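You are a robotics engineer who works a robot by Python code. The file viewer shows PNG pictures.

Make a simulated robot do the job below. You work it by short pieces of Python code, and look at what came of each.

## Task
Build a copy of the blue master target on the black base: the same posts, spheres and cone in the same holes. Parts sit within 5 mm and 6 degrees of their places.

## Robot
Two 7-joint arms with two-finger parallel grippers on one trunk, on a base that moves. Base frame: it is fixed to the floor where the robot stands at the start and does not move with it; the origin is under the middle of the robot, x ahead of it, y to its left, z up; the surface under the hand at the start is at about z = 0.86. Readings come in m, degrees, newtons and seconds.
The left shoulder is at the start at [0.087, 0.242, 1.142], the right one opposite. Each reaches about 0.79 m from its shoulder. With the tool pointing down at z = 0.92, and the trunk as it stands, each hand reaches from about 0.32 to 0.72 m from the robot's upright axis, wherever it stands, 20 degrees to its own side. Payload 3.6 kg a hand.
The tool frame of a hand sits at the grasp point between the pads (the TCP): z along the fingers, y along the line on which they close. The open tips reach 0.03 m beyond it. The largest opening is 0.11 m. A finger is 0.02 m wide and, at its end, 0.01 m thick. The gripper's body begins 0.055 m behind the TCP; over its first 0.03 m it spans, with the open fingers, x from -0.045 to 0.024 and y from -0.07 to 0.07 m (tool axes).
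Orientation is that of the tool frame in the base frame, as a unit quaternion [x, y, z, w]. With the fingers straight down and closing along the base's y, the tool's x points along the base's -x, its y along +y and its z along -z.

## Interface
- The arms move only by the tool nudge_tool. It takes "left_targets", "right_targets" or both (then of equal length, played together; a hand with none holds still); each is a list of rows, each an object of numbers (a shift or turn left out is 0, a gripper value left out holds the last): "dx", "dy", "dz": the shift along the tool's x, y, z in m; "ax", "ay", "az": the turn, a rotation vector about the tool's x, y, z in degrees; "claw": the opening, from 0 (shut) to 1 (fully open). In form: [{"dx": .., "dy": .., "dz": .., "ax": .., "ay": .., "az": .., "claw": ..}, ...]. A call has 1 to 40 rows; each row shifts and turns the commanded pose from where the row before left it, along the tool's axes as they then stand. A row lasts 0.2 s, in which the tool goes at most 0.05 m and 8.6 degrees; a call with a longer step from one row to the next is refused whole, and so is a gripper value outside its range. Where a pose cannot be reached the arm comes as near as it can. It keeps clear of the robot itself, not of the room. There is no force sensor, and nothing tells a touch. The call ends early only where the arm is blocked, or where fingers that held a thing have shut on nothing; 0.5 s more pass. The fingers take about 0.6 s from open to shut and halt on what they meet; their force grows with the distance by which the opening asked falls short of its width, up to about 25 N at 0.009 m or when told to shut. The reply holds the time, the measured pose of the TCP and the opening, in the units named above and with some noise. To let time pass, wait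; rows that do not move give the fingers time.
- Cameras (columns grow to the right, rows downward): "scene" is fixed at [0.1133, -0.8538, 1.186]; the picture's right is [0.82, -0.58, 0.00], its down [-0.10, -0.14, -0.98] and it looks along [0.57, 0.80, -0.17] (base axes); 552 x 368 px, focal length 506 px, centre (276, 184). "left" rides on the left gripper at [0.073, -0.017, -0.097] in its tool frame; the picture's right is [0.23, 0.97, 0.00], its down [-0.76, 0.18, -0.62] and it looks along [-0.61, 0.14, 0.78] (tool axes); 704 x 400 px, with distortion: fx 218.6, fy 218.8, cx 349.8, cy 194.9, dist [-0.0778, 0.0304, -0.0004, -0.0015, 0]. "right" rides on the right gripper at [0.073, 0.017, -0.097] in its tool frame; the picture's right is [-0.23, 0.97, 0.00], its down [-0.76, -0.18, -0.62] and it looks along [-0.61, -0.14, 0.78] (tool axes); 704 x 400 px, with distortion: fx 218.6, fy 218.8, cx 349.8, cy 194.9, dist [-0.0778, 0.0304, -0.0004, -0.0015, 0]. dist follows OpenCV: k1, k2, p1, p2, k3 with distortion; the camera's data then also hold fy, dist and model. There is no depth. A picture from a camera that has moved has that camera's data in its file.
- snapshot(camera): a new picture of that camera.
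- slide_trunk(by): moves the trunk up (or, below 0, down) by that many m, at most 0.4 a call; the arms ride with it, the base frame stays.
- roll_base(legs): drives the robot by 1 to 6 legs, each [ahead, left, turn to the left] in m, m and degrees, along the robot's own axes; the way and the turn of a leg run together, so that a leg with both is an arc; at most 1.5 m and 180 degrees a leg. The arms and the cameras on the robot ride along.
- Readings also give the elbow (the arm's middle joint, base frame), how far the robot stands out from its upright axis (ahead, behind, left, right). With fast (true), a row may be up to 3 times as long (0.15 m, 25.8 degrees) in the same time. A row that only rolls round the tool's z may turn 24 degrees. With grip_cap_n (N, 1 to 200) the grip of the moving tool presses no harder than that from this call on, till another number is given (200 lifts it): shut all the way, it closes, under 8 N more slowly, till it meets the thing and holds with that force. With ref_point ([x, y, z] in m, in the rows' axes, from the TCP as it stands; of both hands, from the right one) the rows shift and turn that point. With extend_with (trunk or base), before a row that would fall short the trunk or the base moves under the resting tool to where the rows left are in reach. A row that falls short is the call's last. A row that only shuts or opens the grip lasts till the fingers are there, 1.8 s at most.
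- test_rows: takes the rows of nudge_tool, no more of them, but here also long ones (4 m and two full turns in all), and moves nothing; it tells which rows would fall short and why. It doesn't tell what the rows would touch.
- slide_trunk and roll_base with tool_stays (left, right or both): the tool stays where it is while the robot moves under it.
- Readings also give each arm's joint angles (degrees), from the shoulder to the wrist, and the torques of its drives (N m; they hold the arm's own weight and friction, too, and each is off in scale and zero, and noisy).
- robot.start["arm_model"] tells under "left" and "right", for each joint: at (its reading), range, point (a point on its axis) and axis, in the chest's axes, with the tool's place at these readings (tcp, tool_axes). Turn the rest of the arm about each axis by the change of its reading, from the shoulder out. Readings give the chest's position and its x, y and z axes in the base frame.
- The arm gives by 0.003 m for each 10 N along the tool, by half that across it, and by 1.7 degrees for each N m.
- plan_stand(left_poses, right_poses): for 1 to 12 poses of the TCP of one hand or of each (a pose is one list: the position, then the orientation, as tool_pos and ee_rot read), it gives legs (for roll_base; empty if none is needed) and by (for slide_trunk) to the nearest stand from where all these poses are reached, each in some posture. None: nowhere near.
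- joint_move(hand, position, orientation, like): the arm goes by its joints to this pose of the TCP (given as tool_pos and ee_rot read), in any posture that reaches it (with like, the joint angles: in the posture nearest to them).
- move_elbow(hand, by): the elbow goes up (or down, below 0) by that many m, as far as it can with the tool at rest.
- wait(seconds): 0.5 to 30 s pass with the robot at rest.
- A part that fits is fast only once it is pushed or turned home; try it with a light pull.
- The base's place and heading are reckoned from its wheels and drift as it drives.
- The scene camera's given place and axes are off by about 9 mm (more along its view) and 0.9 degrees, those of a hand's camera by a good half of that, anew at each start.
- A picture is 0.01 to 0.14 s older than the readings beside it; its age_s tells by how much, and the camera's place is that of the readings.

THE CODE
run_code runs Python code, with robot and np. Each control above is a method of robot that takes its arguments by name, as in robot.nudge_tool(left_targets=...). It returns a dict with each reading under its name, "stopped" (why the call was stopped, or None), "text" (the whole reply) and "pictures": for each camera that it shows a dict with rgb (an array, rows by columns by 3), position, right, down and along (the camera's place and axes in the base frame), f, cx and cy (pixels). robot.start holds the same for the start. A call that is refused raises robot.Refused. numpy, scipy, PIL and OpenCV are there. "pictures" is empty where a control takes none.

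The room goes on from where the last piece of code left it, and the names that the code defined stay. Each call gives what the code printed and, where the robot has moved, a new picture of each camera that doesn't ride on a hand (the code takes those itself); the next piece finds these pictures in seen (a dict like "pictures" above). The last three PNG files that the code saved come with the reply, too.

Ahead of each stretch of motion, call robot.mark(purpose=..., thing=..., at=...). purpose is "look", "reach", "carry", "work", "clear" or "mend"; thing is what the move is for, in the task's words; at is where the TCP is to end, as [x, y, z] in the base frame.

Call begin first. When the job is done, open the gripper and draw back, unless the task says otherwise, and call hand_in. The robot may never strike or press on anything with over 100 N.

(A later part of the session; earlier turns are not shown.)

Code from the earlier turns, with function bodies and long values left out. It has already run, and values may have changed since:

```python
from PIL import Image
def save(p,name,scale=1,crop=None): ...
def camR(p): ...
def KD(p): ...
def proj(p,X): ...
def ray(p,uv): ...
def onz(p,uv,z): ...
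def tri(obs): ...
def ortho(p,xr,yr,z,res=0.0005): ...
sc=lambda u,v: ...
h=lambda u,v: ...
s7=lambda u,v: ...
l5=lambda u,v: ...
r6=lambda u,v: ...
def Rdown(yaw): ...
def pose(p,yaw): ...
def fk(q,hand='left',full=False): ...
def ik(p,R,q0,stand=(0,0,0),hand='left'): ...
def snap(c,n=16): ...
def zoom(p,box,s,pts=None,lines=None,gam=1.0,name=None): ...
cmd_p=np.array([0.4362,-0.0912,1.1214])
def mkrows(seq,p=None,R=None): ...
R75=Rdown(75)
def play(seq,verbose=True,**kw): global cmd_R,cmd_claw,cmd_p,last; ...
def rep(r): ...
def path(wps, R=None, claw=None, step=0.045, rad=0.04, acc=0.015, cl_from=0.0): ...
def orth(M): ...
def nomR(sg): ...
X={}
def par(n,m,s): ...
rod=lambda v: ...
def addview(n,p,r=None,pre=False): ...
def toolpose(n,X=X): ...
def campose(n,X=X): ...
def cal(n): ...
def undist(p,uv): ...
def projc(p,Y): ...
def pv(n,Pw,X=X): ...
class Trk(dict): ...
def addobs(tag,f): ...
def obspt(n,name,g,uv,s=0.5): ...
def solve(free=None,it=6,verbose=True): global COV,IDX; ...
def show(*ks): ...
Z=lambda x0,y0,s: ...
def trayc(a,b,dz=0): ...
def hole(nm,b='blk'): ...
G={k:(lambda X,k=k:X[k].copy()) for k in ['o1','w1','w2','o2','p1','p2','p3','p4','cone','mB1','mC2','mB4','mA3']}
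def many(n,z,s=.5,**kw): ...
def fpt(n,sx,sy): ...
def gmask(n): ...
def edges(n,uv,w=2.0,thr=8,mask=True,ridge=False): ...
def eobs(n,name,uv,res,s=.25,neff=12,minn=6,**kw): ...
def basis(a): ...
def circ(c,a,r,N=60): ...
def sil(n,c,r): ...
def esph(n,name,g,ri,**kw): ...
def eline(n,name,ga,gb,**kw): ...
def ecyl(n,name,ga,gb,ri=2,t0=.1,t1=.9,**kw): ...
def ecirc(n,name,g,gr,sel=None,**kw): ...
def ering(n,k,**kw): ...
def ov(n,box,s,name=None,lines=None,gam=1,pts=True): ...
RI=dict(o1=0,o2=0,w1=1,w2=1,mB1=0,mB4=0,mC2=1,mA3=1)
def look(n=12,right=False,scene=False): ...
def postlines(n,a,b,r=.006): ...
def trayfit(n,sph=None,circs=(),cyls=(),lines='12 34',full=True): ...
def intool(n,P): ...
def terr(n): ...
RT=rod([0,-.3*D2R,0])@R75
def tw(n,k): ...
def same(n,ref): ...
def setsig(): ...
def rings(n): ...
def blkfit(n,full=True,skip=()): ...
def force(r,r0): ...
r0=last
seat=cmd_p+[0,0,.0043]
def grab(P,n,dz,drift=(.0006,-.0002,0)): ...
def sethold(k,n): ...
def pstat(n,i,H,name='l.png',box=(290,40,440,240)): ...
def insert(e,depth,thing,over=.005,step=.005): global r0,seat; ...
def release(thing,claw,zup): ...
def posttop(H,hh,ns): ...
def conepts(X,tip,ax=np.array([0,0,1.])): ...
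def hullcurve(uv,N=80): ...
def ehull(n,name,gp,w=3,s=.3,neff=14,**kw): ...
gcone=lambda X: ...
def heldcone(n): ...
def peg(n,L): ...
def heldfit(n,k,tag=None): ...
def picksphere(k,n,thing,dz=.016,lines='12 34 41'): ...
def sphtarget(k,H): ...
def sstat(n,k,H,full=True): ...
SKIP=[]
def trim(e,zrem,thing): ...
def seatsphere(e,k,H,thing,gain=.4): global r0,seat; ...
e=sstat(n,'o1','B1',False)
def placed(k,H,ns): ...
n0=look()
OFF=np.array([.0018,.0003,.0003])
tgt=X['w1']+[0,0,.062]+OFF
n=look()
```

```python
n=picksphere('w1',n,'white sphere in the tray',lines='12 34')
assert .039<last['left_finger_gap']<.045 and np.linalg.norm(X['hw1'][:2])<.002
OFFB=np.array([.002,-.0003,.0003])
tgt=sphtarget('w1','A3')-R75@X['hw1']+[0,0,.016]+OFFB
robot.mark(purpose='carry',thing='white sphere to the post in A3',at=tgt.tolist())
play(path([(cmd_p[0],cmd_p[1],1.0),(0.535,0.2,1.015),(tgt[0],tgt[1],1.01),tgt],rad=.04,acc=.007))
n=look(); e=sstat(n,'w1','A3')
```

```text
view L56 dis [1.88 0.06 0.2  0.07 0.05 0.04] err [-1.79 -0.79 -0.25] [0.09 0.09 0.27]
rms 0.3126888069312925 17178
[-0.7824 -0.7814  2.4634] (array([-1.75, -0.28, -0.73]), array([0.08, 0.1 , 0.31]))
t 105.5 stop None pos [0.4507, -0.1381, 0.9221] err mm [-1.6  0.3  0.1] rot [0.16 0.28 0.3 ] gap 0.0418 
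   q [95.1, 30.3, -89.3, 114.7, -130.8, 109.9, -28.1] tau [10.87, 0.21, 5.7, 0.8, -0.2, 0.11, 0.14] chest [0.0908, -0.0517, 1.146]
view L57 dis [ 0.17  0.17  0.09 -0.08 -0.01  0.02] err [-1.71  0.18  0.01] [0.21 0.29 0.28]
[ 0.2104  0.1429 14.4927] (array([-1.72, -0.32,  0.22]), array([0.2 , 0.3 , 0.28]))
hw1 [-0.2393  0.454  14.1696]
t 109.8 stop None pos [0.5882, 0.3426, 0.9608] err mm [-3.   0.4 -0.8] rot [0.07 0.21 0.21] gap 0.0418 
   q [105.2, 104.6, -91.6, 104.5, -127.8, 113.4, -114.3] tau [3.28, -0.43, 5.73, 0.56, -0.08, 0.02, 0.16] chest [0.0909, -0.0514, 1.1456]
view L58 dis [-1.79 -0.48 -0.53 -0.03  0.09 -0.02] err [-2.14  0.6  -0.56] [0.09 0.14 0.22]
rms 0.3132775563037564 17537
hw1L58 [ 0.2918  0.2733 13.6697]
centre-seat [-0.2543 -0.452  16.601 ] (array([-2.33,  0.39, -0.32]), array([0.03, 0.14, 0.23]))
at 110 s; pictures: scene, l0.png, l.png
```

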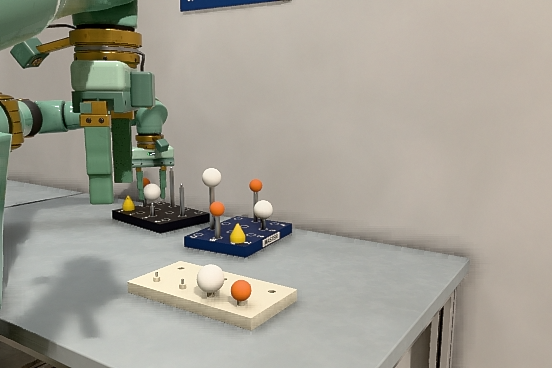

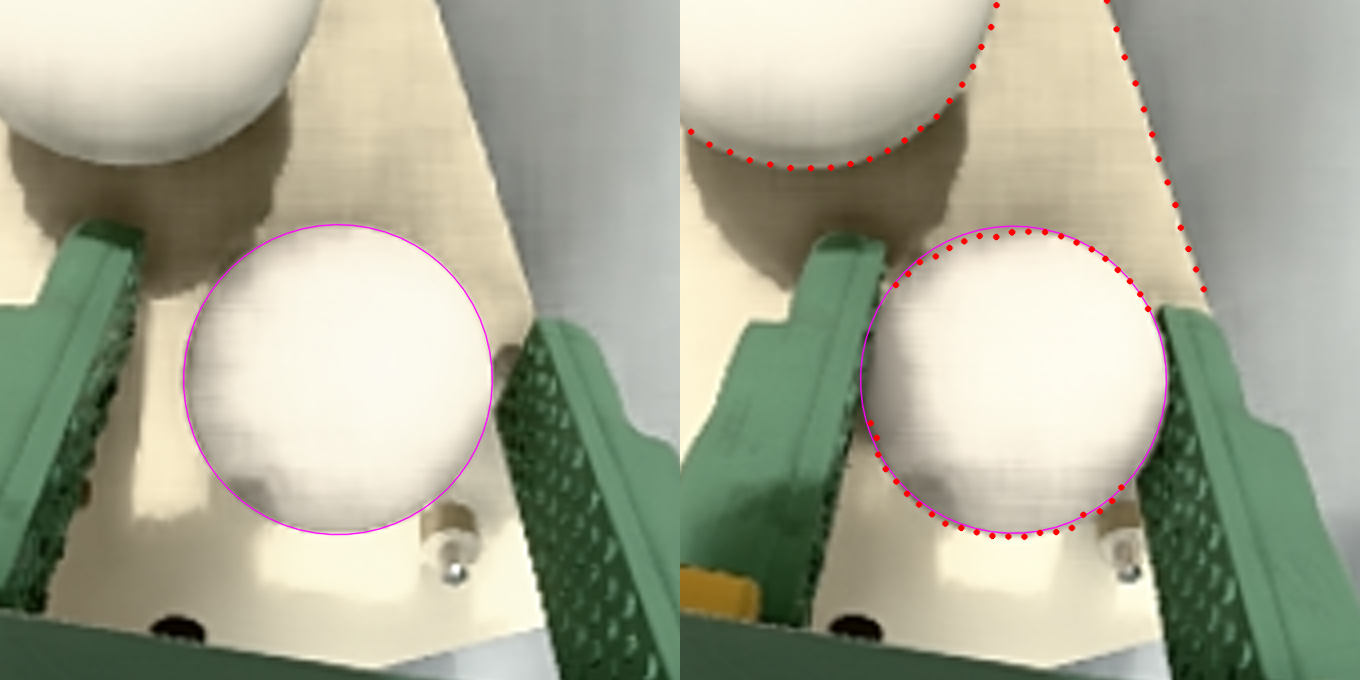

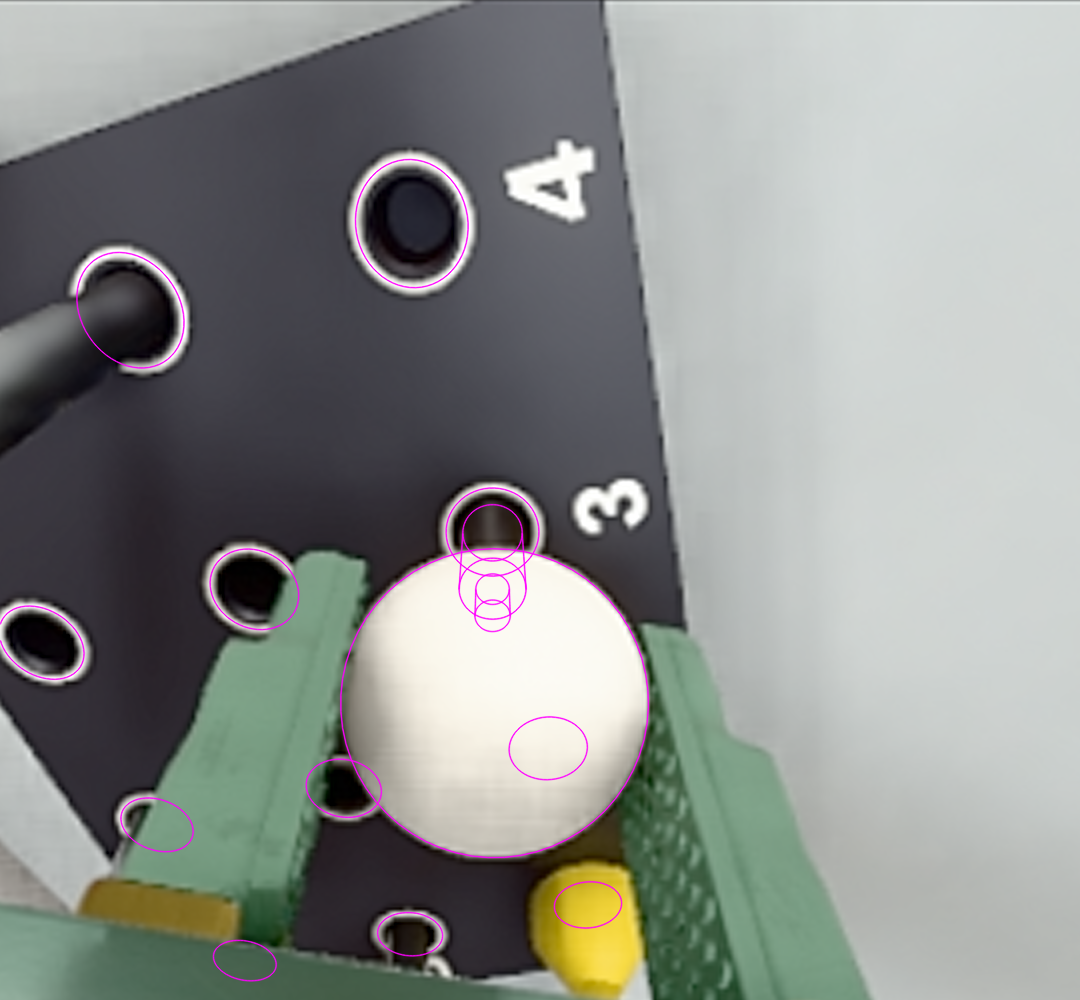

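```python
SKIP=['A2','A3','B2']
n,e=seatsphere(e,'w1','A3','press white sphere home on the post in A3',gain=.5)
```

```text
view L59 dis [-0.53  0.61 -0.38  0.09  0.06  0.06] err [-3.39 -0.37  0.46] [0.01 0.17 0.17]
hw1L59 [ 0.2757  0.3044 13.711 ]
centre-seat [-0.8753 -0.1009  6.1006] (array([-3.05,  0.49,  0.32]), array([0.01, 0.13, 0.19]))
[ 0.7 -0.9 -0.8]
view L60 dis [-0.78  0.67 -0.73 -0.14  0.12  0.01] err [-3.07  0.3   3.94] [-0.04 -0.17  0.2 ]
hw1L60 [ 0.2817  0.267  13.6777]
centre-seat [-0.7931  0.0687 -0.0514] (array([-3.08,  0.69,  3.64]), array([-0.02, -0.18,  0.22]))
[ 2.7 -1.1 -9.6]
t 112.0 stop None pos [0.5879, 0.3431, 0.9446] err mm [-3.5  0.6  3.6] rot [-0.13 -0.09  0.21] gap 0.0418 
   q [107.4, 104.9, -96.2, 104.5, -127.2, 109.8, -112.7] tau [1.33, -1.33, 3.39, 0.02, -0.06, 0.23, 0.2] chest [0.0905, -0.0508, 1.1459]
at 112 s; pictures: scene, l.png
```

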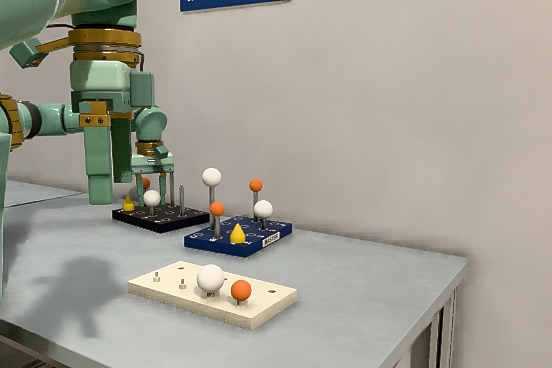

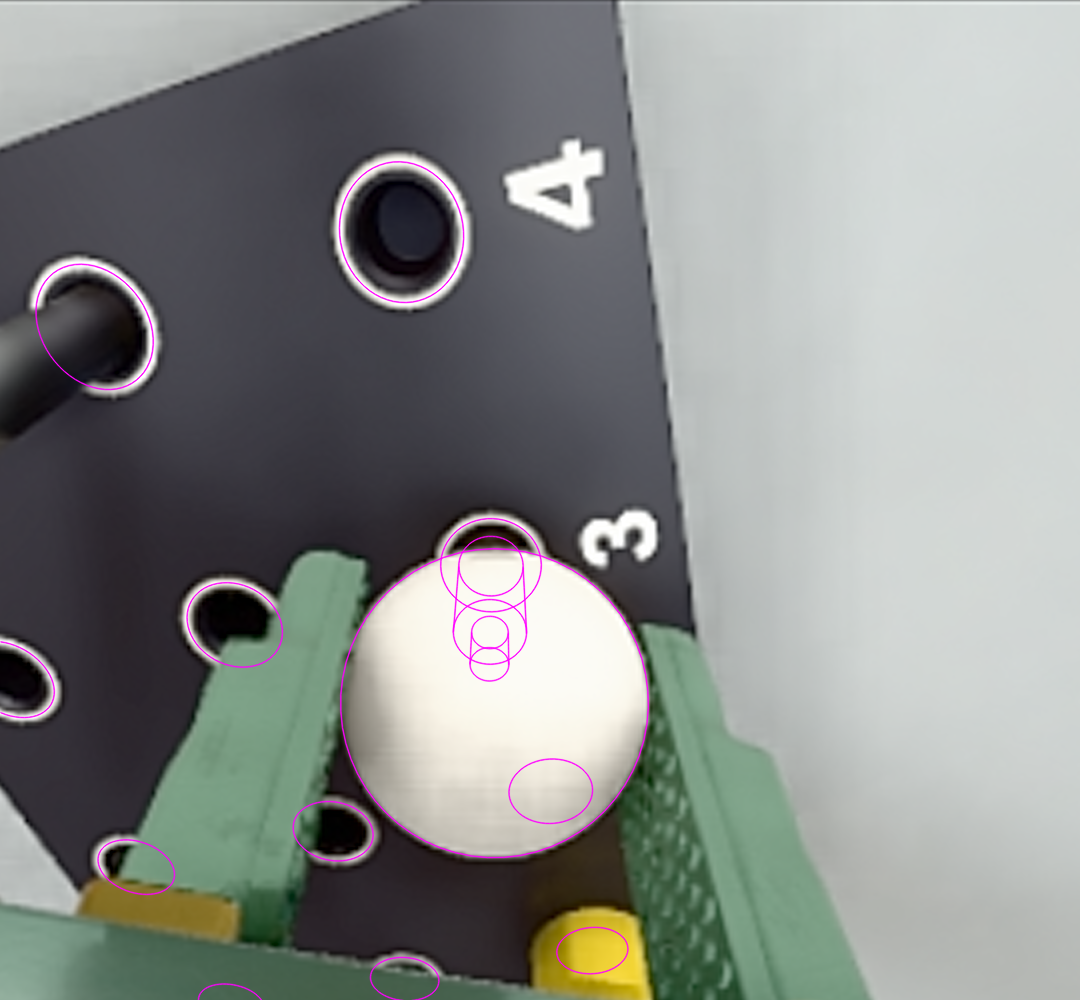

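```python
ns=release('white sphere on A3',.53,1.005); placed('w1','A3',ns)
OFF=np.array([.002,.0003,0])
tgt=X['o2']+[0,0,.06]+OFF
robot.mark(purpose='reach',thing='second orange sphere in the tray',at=tgt.tolist())
play(path([(0.535,0.2,1.02),(tgt[0],tgt[1],1.0),tgt],claw=.45,rad=.04,acc=.012,cl_from=.2))
n=look(); trayfit(n,lines='12 34'); print(intool(n,X['o2'])*1000,terr(n)); show('o2')
ov(n,(200,0,480,250),4,'l.png',lines=[sil(n,X['o2'],X['rad'][0])]);
```

```text
view L61 dis [-0.78  0.74 -0.75 -0.16  0.08 -0.01] err [-2.76  0.47  0.85] [-0.02 -0.15  0.21]
view L62 dis [ 0.33  0.52 -0.49 -0.11  0.11  0.01] err [-3.92 -0.53  0.74] [-0.06 -0.17  0.2 ]
bA3 [-0.482  -0.0515 46.3131] master [ 0.1117 -0.074  47.3042]
t 117.8 stop None pos [0.4957, -0.2486, 0.9623] err mm [-1.9  1.1  1.2] rot [-0.02  0.14 -0.11] gap 0.0489 
   q [101.5, 12.1, -89.0, 83.7, -125.8, 111.3, -41.9] tau [12.12, -0.31, 5.59, 0.01, -0.23, 0.07, 0.15] chest [0.0903, -0.0519, 1.1442]
view L63 dis [-0.41 -0.31 -0.56 -0.14 -0.03 -0.03] err [-1.65  1.28  1.44] [ 0.08  0.16 -0.09]
rms 0.3146554926363342 18559
[ 1.5124 -1.2383 60.5625] (array([-2.74,  1.42,  0.61]), array([ 0.06,  0.21, -0.15]))
o2 [ 495.72 -250.02  901.19] +- [0.2  0.28 0.35]
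at 118 s; pictures: scene, l1.png, l.png
```

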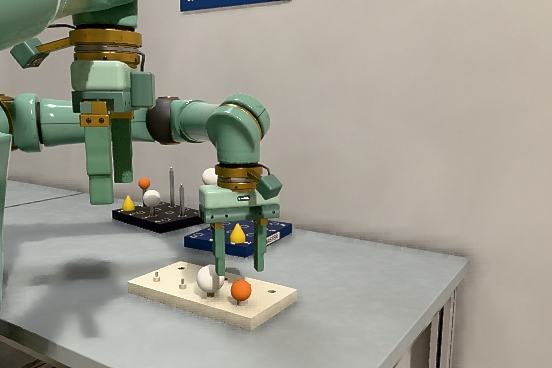

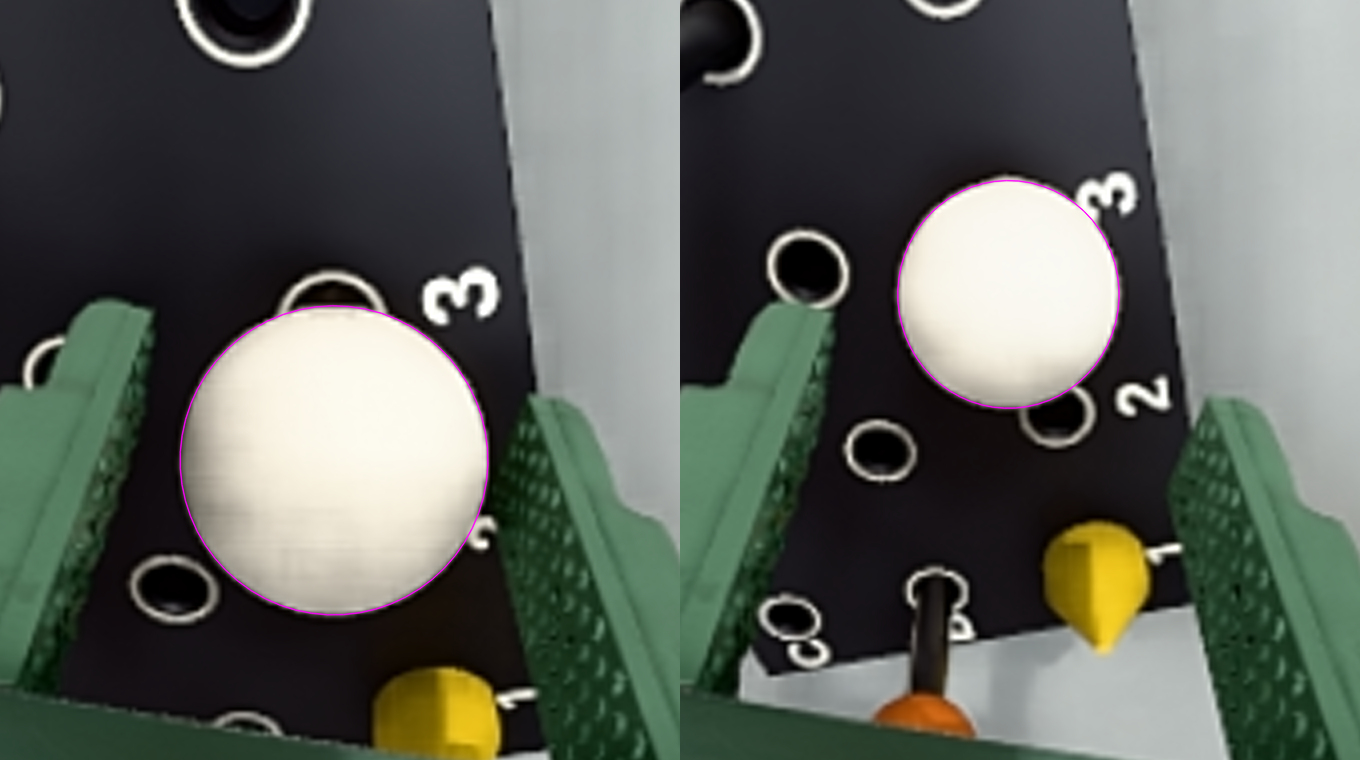

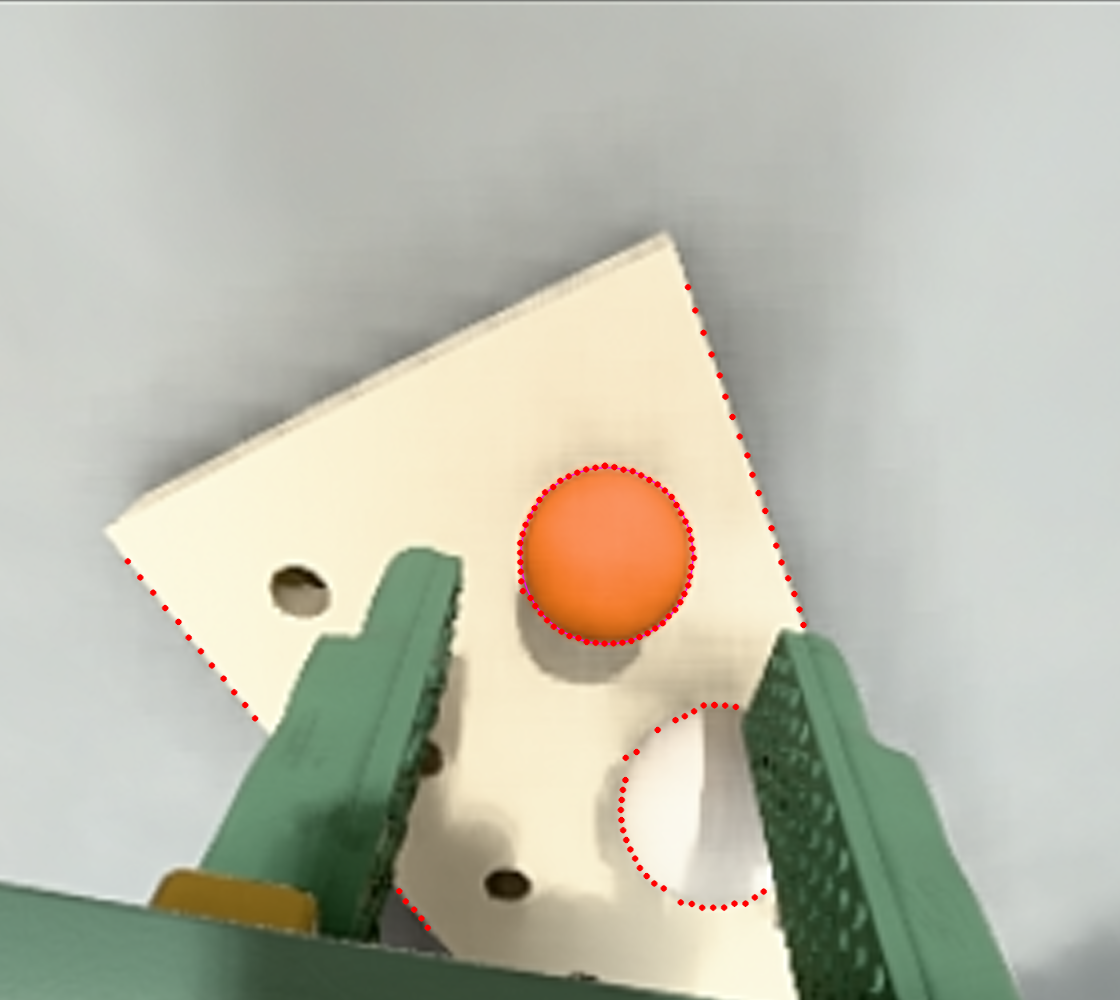

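```python
n=picksphere('o2',n,'second orange sphere in the tray',lines='12 34')
assert .028<last['left_finger_gap']<.033 and np.linalg.norm(X['ho2'][:2])<.002
OFFB=np.array([.0022,0,.0003])
tgt=sphtarget('o2','B4')-R75@X['ho2']+[0,0,.016]+OFFB
robot.mark(purpose='carry',thing='orange sphere to the post in B4',at=tgt.tolist())
play(path([(cmd_p[0],cmd_p[1],1.01),(0.55,0.17,1.06),(tgt[0],tgt[1],1.06),tgt],rad=.04,acc=.007))
SKIP=['A3','A2','B3']
n=look(); e=sstat(n,'o2','B4')
```

```text
view L64 dis [-0.24  0.   -0.28 -0.08 -0.    0.04] err [-2.33 -0.46  0.76] [ 0.03  0.14 -0.14]
rms 0.3163465603667061 18656
[0.4462 1.6639 0.1617] (array([-3.09, -0.26,  0.52]), array([ 0.04,  0.18, -0.19]))
t 120.1 stop None pos [0.4951, -0.2499, 0.917] err mm [-3.7  0.2  0.4] rot [-0.02  0.14 -0.11] gap 0.0305 
   q [96.0, 11.6, -89.6, 82.7, -129.2, 107.9, -40.7] tau [12.48, -0.14, 5.39, 0.53, -0.13, 0.13, 0.14] chest [0.0904, -0.052, 1.1442]
view L65 dis [-1.09 -0.04  0.19 -0.1  -0.03 -0.05] err [-3.17  0.23  0.32] [ 0.05  0.16 -0.08]
[ 0.1064 -0.5774 15.4539] (array([-3.56,  0.32,  0.14]), array([ 0.04,  0.2 , -0.11]))
ho2 [-0.8456 -0.0383 15.1423]
t 124.9 stop None pos [0.6511, 0.2983, 1.0047] err mm [-2.8 -0.7 -1.3] rot [ 0.07  0.21 -0.11] gap 0.0305 
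   q [113.3, 90.0, -92.8, 92.6, -132.9, 123.9, -117.9] tau [5.41, -1.82, 6.05, 0.3, -0.1, 0.09, 0.21] chest [0.0903, -0.0516, 1.1447]
view L66 dis [ 0.62  0.16 -0.   -0.01 -0.03 -0.04] err [-3.14 -0.81 -1.32] [ 0.07  0.23 -0.09]
rms 0.3177277954084251 18938
ho2L66 [-0.7348 -0.0721 14.9472]
centre-seat [-1.041  -1.0327 15.6286] (array([-3.25, -0.97, -0.96]), array([ 0.09,  0.24, -0.06]))
at 125 s; pictures: scene, l0.png, l.png
```

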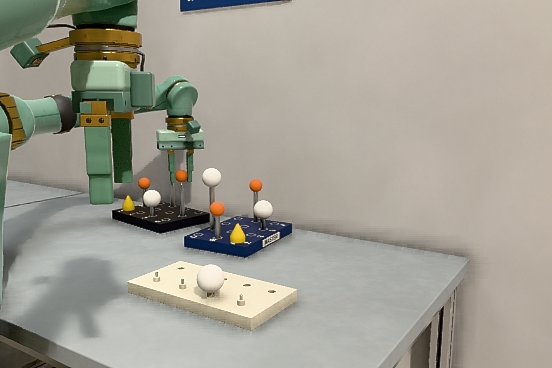

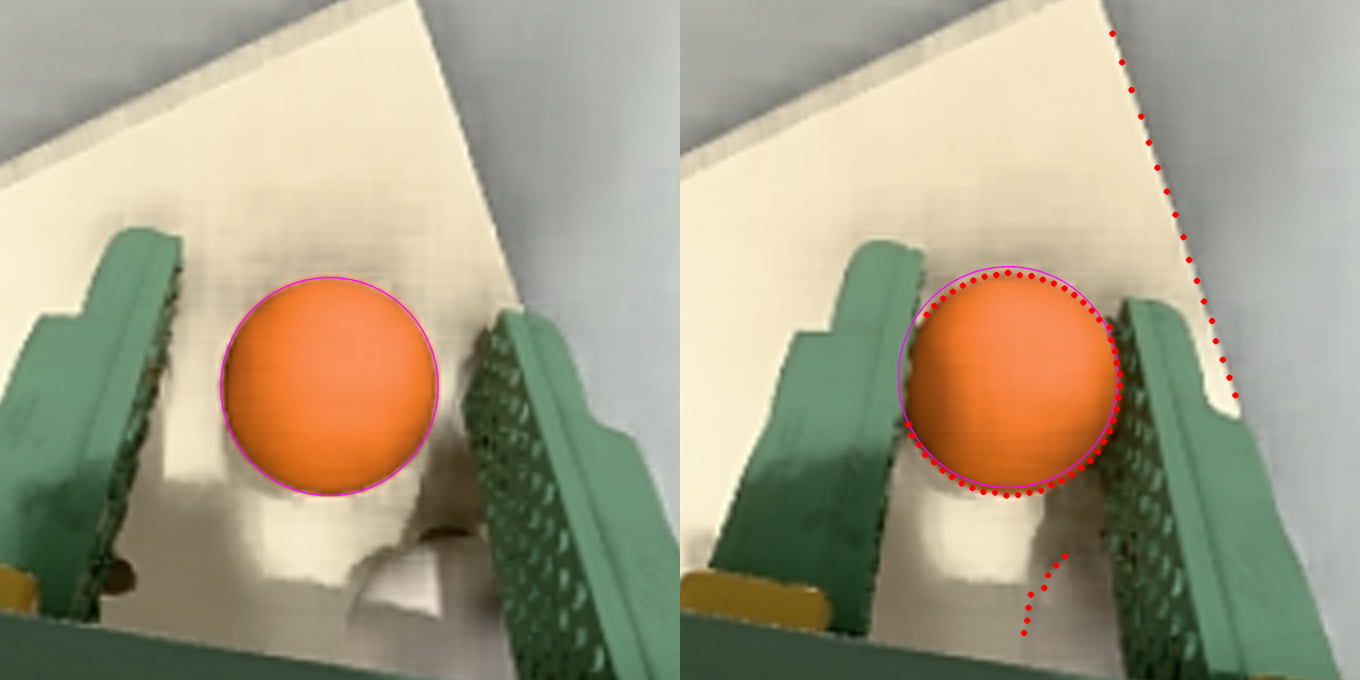

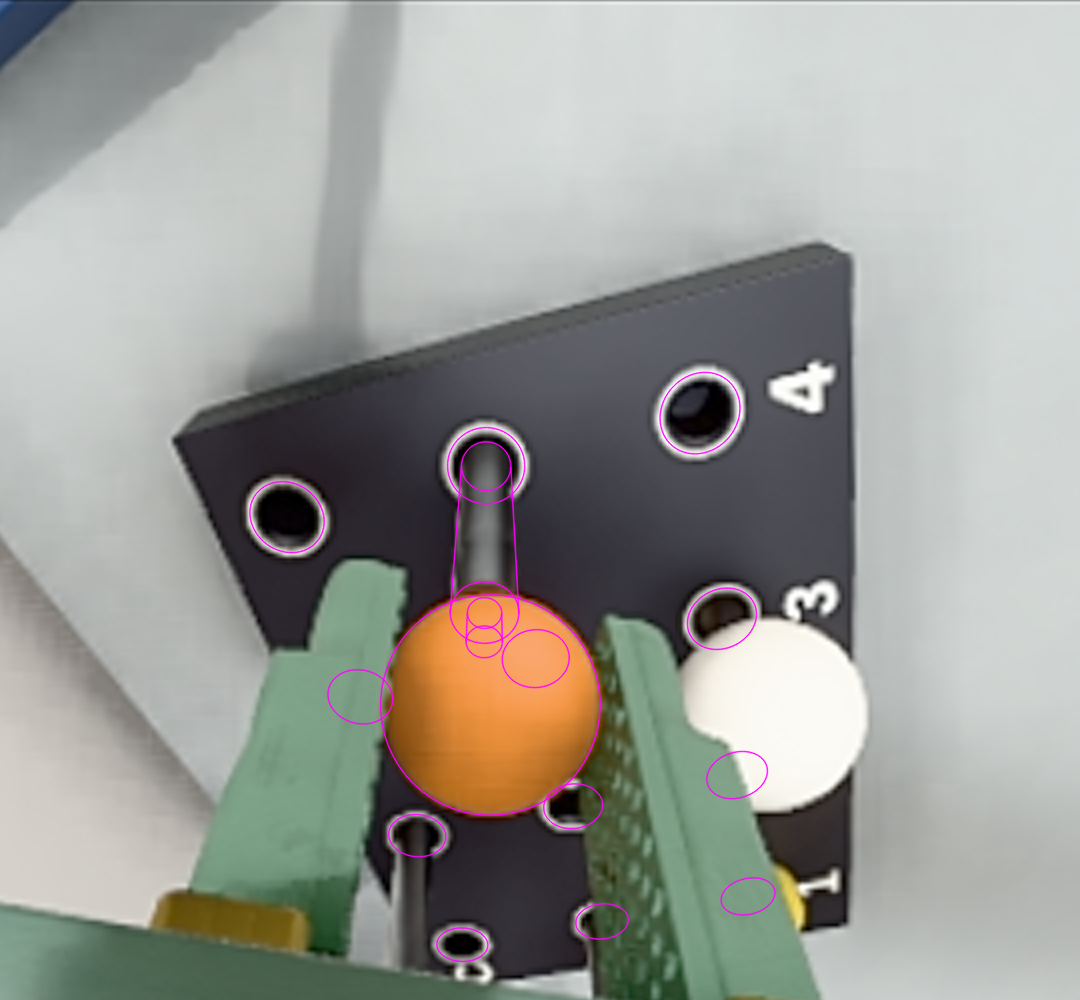

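```python
trim(e*[.9,.65,1],.0125,'orange sphere onto the post in B4')
n=look(); e=sstat(n,'o2','B4',False)
if np.linalg.norm(e[:2])<.0009:
    n,e=seatsphere(e,'o2','B4','press orange sphere home on the post in B4',gain=.6)
```

```text
view L67 dis [ 0.72 -1.04 -0.72 -0.02  0.03 -0.  ] err [-2.93 -0.98 -0.63] [ 0.01  0.28 -0.11]
ho2L67 [-0.7049 -0.0745 14.8839]
centre-seat [ 0.4362  0.1338 12.8866] (array([-2.7 , -0.42, -0.64]), array([-0.01,  0.28, -0.08]))
view L68 dis [ 0.22 -0.04 -1.   -0.09 -0.06 -0.09] err [-2.52  0.   -0.3 ] [ 0.05  0.18 -0.05]
ho2L68 [-0.7113 -0.0709 14.9011]
centre-seat [-0.175   0.7821  5.647 ] (array([-3.07,  0.3 , -0.47]), array([ 0.01,  0.18, -0.05]))
[-0.4 -0.1 -0.2]
view L69 dis [-0.15  0.09 -1.32 -0.06  0.01  0.03] err [-2.63 -0.36  3.55] [ 0.05 -0.28 -0.13]
ho2L69 [-0.7257 -0.073  14.9252]
centre-seat [-0.0422 -0.6801  0.4405] (array([-3.06, -1.19,  3.84]), array([ 0.05, -0.26, -0.17]))
[-3.3  0.7 -4.4]
t 127.7 stop None pos [0.6519, 0.2993, 0.9889] err mm [-2.7 -0.3  2.9] rot [ 0.01 -0.27 -0.11] gap 0.0305 
   q [111.4, 90.6, -93.8, 93.0, -130.3, 118.8, -115.2] tau [3.56, -1.34, 3.9, 0.55, 0.0, 0.39, 0.14] chest [0.0892, -0.0517, 1.1461]
at 128 s; pictures: scene, l.png
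```

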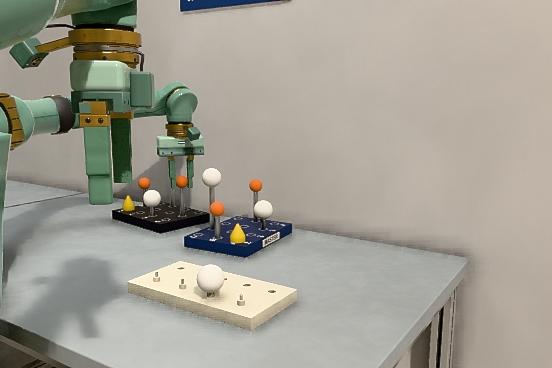

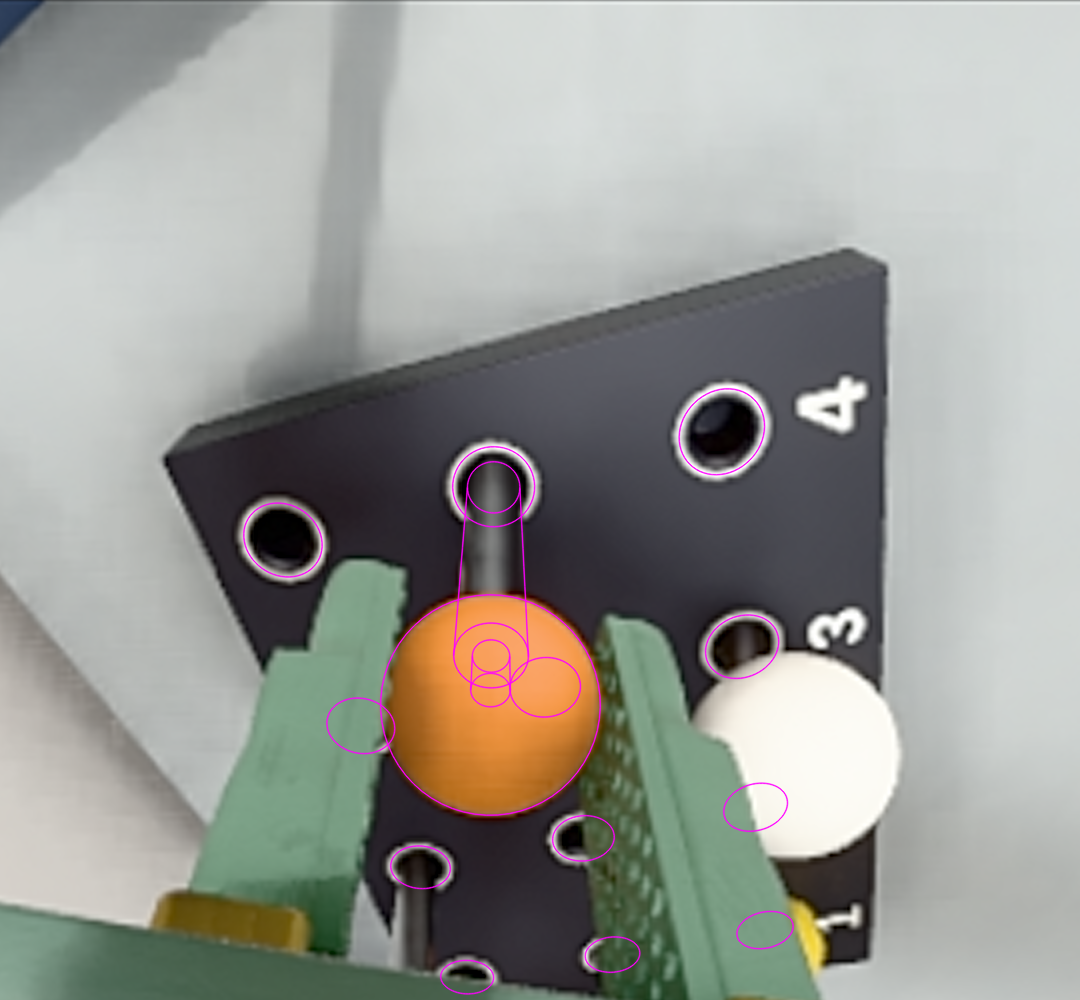

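```python
ns=release('orange sphere on B4',.45,1.045); placed('o2','B4',ns)
OFF=np.array([.0027,0,-.0005])
tgt=X['w2']+[0,0,.062]+OFF
robot.mark(purpose='reach',thing='last white sphere in the tray',at=tgt.tolist())
play(path([(0.54,0.2,1.06),(tgt[0],tgt[1],1.005),tgt],claw=.55,rad=.04,acc=.012,cl_from=.35))
n=look(); trayfit(n,lines='12 34'); print(intool(n,X['w2'])*1000,terr(n)); show('w2')
ov(n,(200,0,480,250),4,'l.png',lines=[sil(n,X['w2'],X['rad'][1])]);
c2=G['C2'](X)
route=[(tgt[0],tgt[1],.924),(tgt[0],tgt[1],1.0),(0.545,0.2,1.07),(c2[0]+.002,c2[1],1.07),(c2[0]+.002,c2[1],1.018),(c2[0]+.002,c2[1],1.075),(0.5,0.33,1.11)]
print(robot.test_rows(left_targets=mkrows([(p,RT) for p in route]))['text'])
```

```text
view L70 dis [-0.2   1.55 -0.12 -0.04 -0.06 -0.04] err [-2.91  0.41 -0.74] [ 0.08  0.09 -0.09]
view L71 dis [ 0.16  1.19  1.2  -0.01  0.07 -0.03] err [-2.39  0.79 -1.9 ] [ 0.06  0.   -0.18]
bB4 [-0.5654 -0.3359 90.632 ] master [ 0.0542 -0.0353 90.1886]
t 133.5 stop None pos [0.4744, -0.1934, 0.9693] err mm [-1.4  1.1  0.2] rot [ 0.05  0.05 -0.21] gap 0.0605 
   q [102.9, 21.4, -89.9, 100.2, -123.8, 110.4, -34.3] tau [11.13, 0.72, 5.85, 0.0, -0.31, 0.07, 0.19] chest [0.0888, -0.0515, 1.1474]
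view L72 dis [ 1.75  1.26  1.26  0.03  0.11 -0.09] err [-2.32  0.43 -0.43] [ 0.03 -0.03 -0.15]
rms 0.3194080789752452 20392
[ 0.2034  0.1942 61.5973] (array([-2.77,  0.15,  0.05]), array([ 0.02, -0.01, -0.14]))
w2 [ 473.17 -194.44  907.56] +- [0.18 0.25 0.3 ]
every row is in reach
at 134 s; pictures: scene, l1.png, l.png
```

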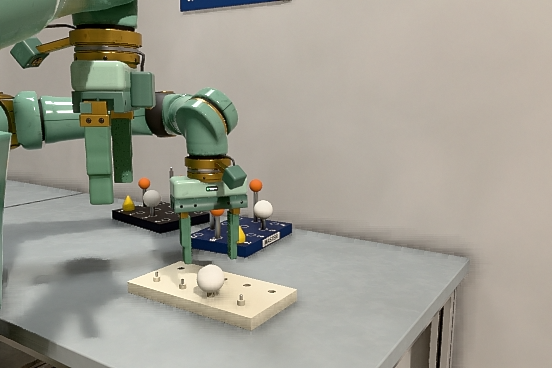

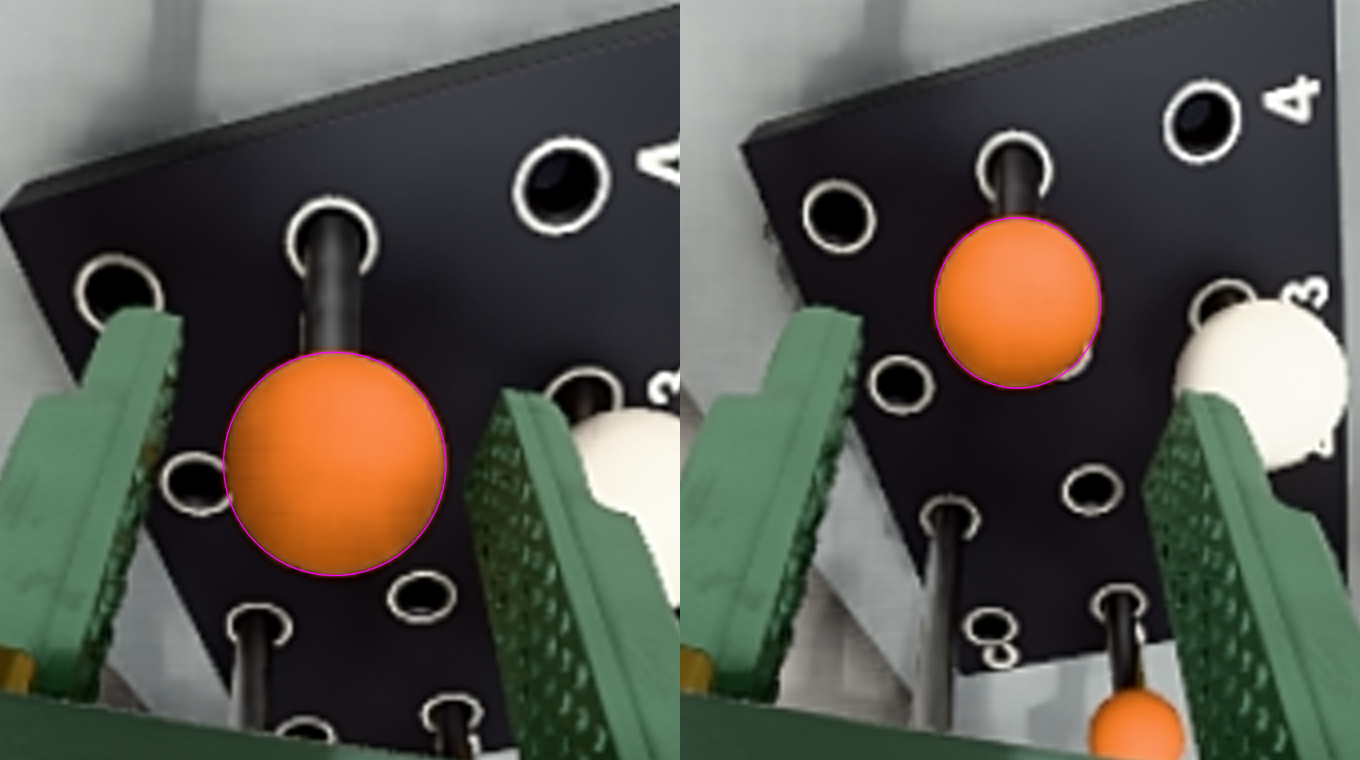

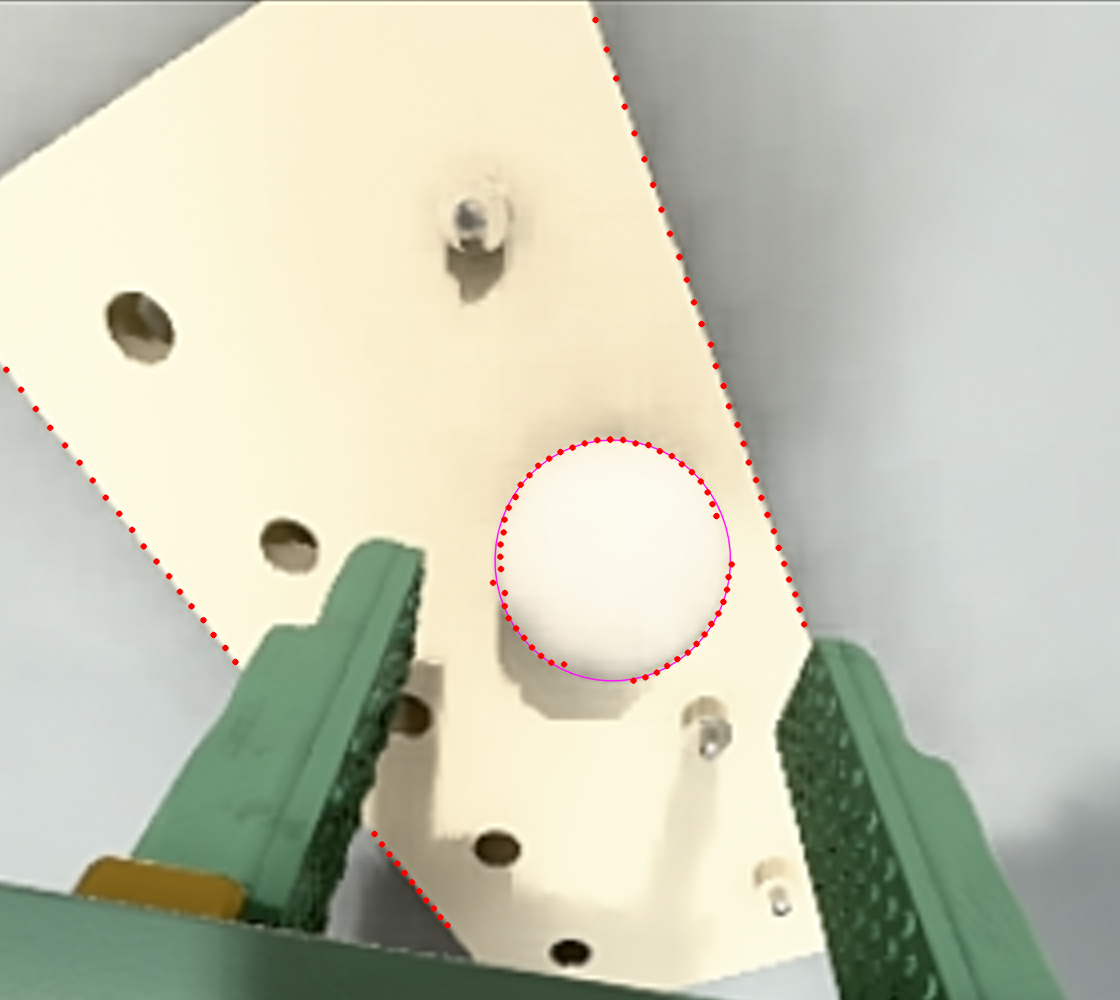

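```python
n=picksphere('w2',n,'last white sphere in the tray',lines='12 34')
assert .039<last['left_finger_gap']<.045 and np.linalg.norm(X['hw2'][:2])<.002
OFFB=np.array([.0017,-.0002,.0005])
tgt=sphtarget('w2','C2')-R75@X['hw2']+[0,0,.016]+OFFB
robot.mark(purpose='carry',thing='white sphere to the post in C2',at=tgt.tolist())
play(path([(cmd_p[0],cmd_p[1],1.01),(0.545,0.2,1.07),(tgt[0],tgt[1],1.07),tgt],rad=.04,acc=.007))
SKIP=['A3','B1','B4','C1']
n=look(); e=sstat(n,'w2','C2')
```

```text
view L73 dis [ 0.12  0.59 -1.51  0.05  0.09 -0.16] err [-3.2   0.5   1.25] [ 0.01 -0.01 -0.  ]
rms 0.31943275475120125 20497
[ 0.7629  0.0591 -0.1573] (array([-3.51,  0.12,  0.27]), array([ 0.01, -0.01,  0.02]))
t 136.0 stop None pos [0.4733, -0.1939, 0.9238] err mm [-3.2  0.6  0.3] rot [ 0.05  0.05 -0.11] gap 0.0424 
   q [98.0, 21.3, -92.2, 99.9, -126.7, 105.9, -32.0] tau [11.82, 0.11, 5.93, 0.61, -0.07, 0.11, 0.12] chest [0.089, -0.0515, 1.1474]
view L74 dis [ 0.07  0.73  0.69 -0.1  -0.02 -0.13] err [-3.28  0.28 -0.05] [ 0.12  0.06 -0.02]
[-0.067  -0.2779 15.8661] (array([-3.71,  0.11, -0.02]), array([ 0.11,  0.07, -0.02]))
hw2 [-0.2581  0.2957 15.4609]
t 141.1 stop None pos [0.6766, 0.4205, 1.037] err mm [-3.1  0.4 -0.8] rot [ 0.05  0.05 -0.11] gap 0.0424 
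   q [109.9, 88.6, -81.8, 66.0, -146.8, 134.0, -150.5] tau [4.61, -2.09, 4.92, 0.4, -0.13, 0.08, 0.19] chest [0.0905, -0.0505, 1.1459]
view L75 dis [-0.46  0.09 -1.49 -0.01 -0.06 -0.06] err [-2.84  0.4  -0.04] [ 0.06  0.09 -0.07]
rms 0.31848539066998355 20778
hw2L75 [-0.1833  0.3793 15.3575]
centre-seat [-1.5326  0.1507 16.4139] (array([-3.17,  0.39, -0.28]), array([ 0.06,  0.1 , -0.07]))
at 141 s; pictures: scene, l0.png, l.png
```

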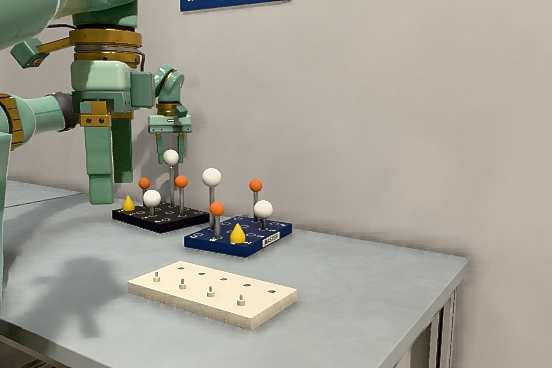

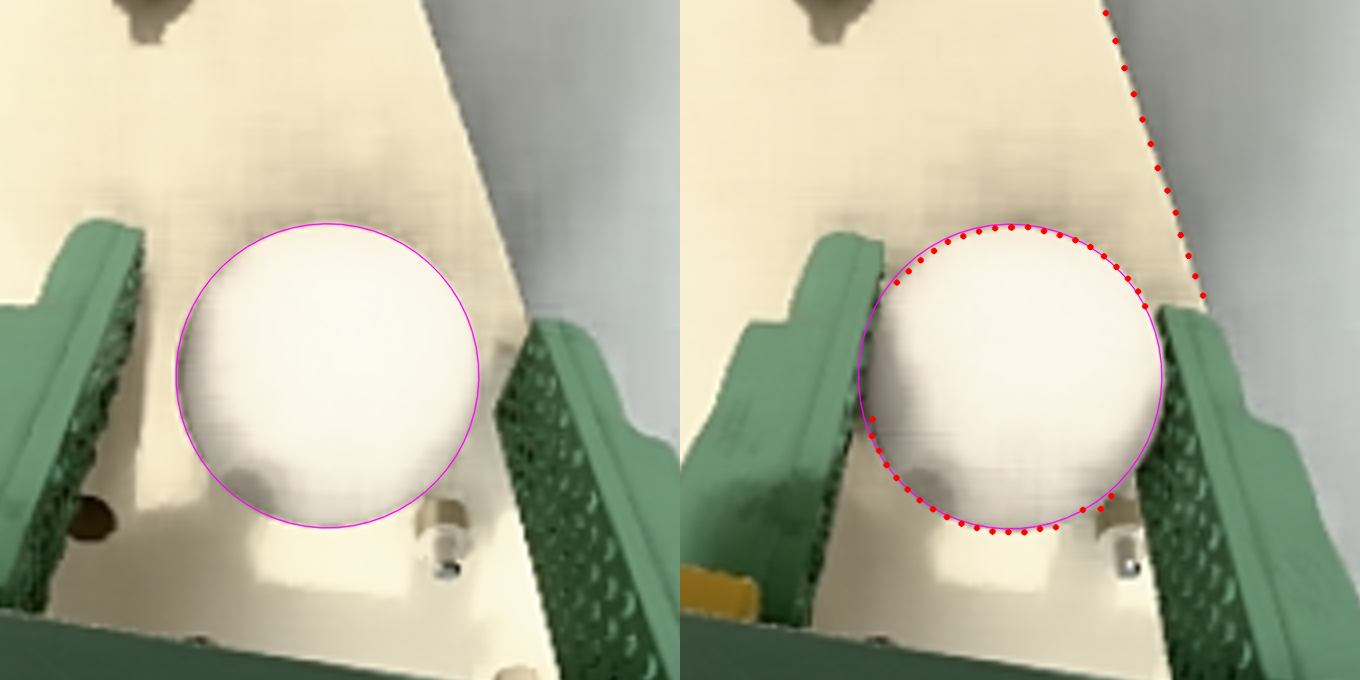

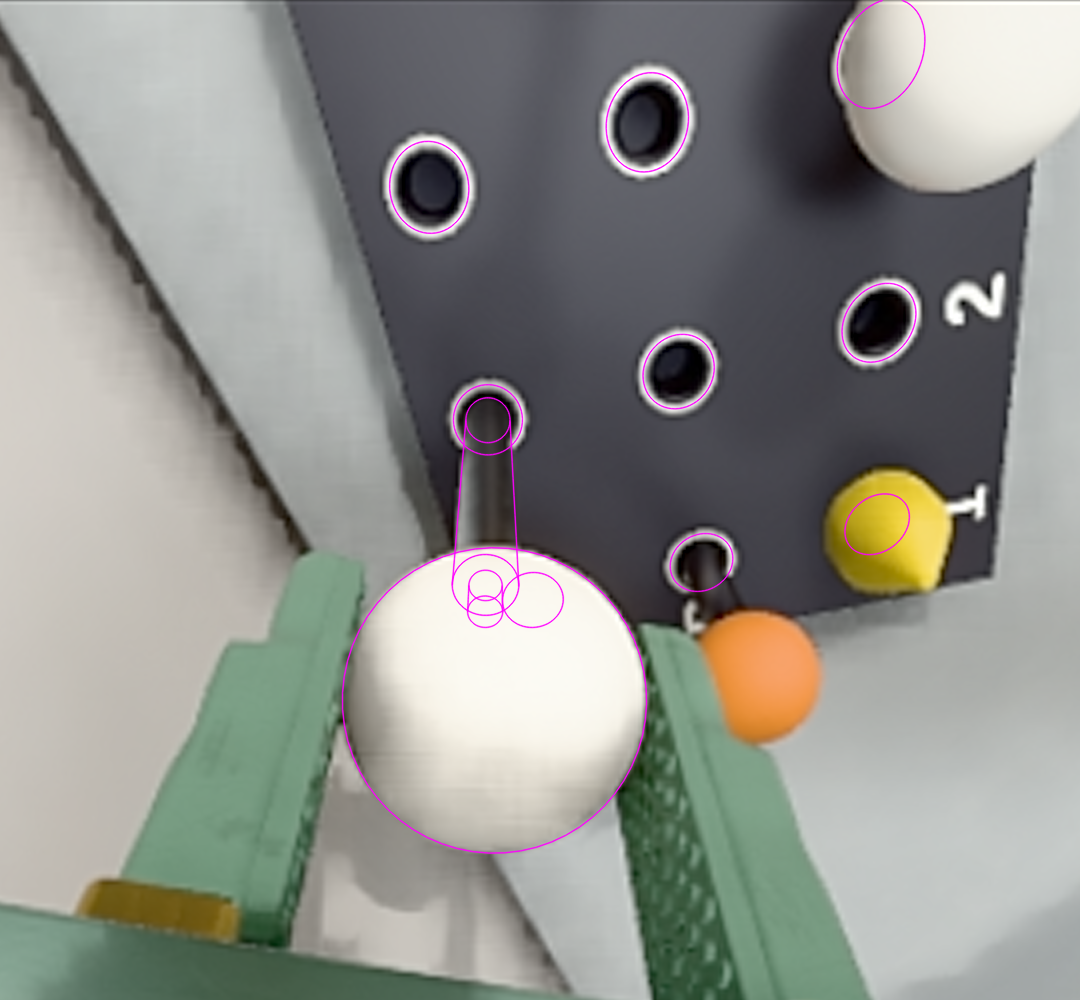

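```python
trim(e*[.75,1,1],.0125,'white sphere onto the post in C2')
n=look(); e=sstat(n,'w2','C2',False)
if np.linalg.norm(e[:2])<.0009:
    n,e=seatsphere(e,'w2','C2','press white sphere home on the post in C2',gain=.6)
```

```text
view L76 dis [ 0.36 -0.97 -0.5  -0.01 -0.1  -0.01] err [-4.1  -0.52 -0.82] [0.15 0.19 0.05]
hw2L76 [-0.1512  0.3636 15.2821]
centre-seat [-0.6422 -0.7368 12.0289] (array([-3.42, -0.34, -0.83]), array([ 0.15,  0.17, -0.01]))
at 142 s; pictures: scene, l.png
```

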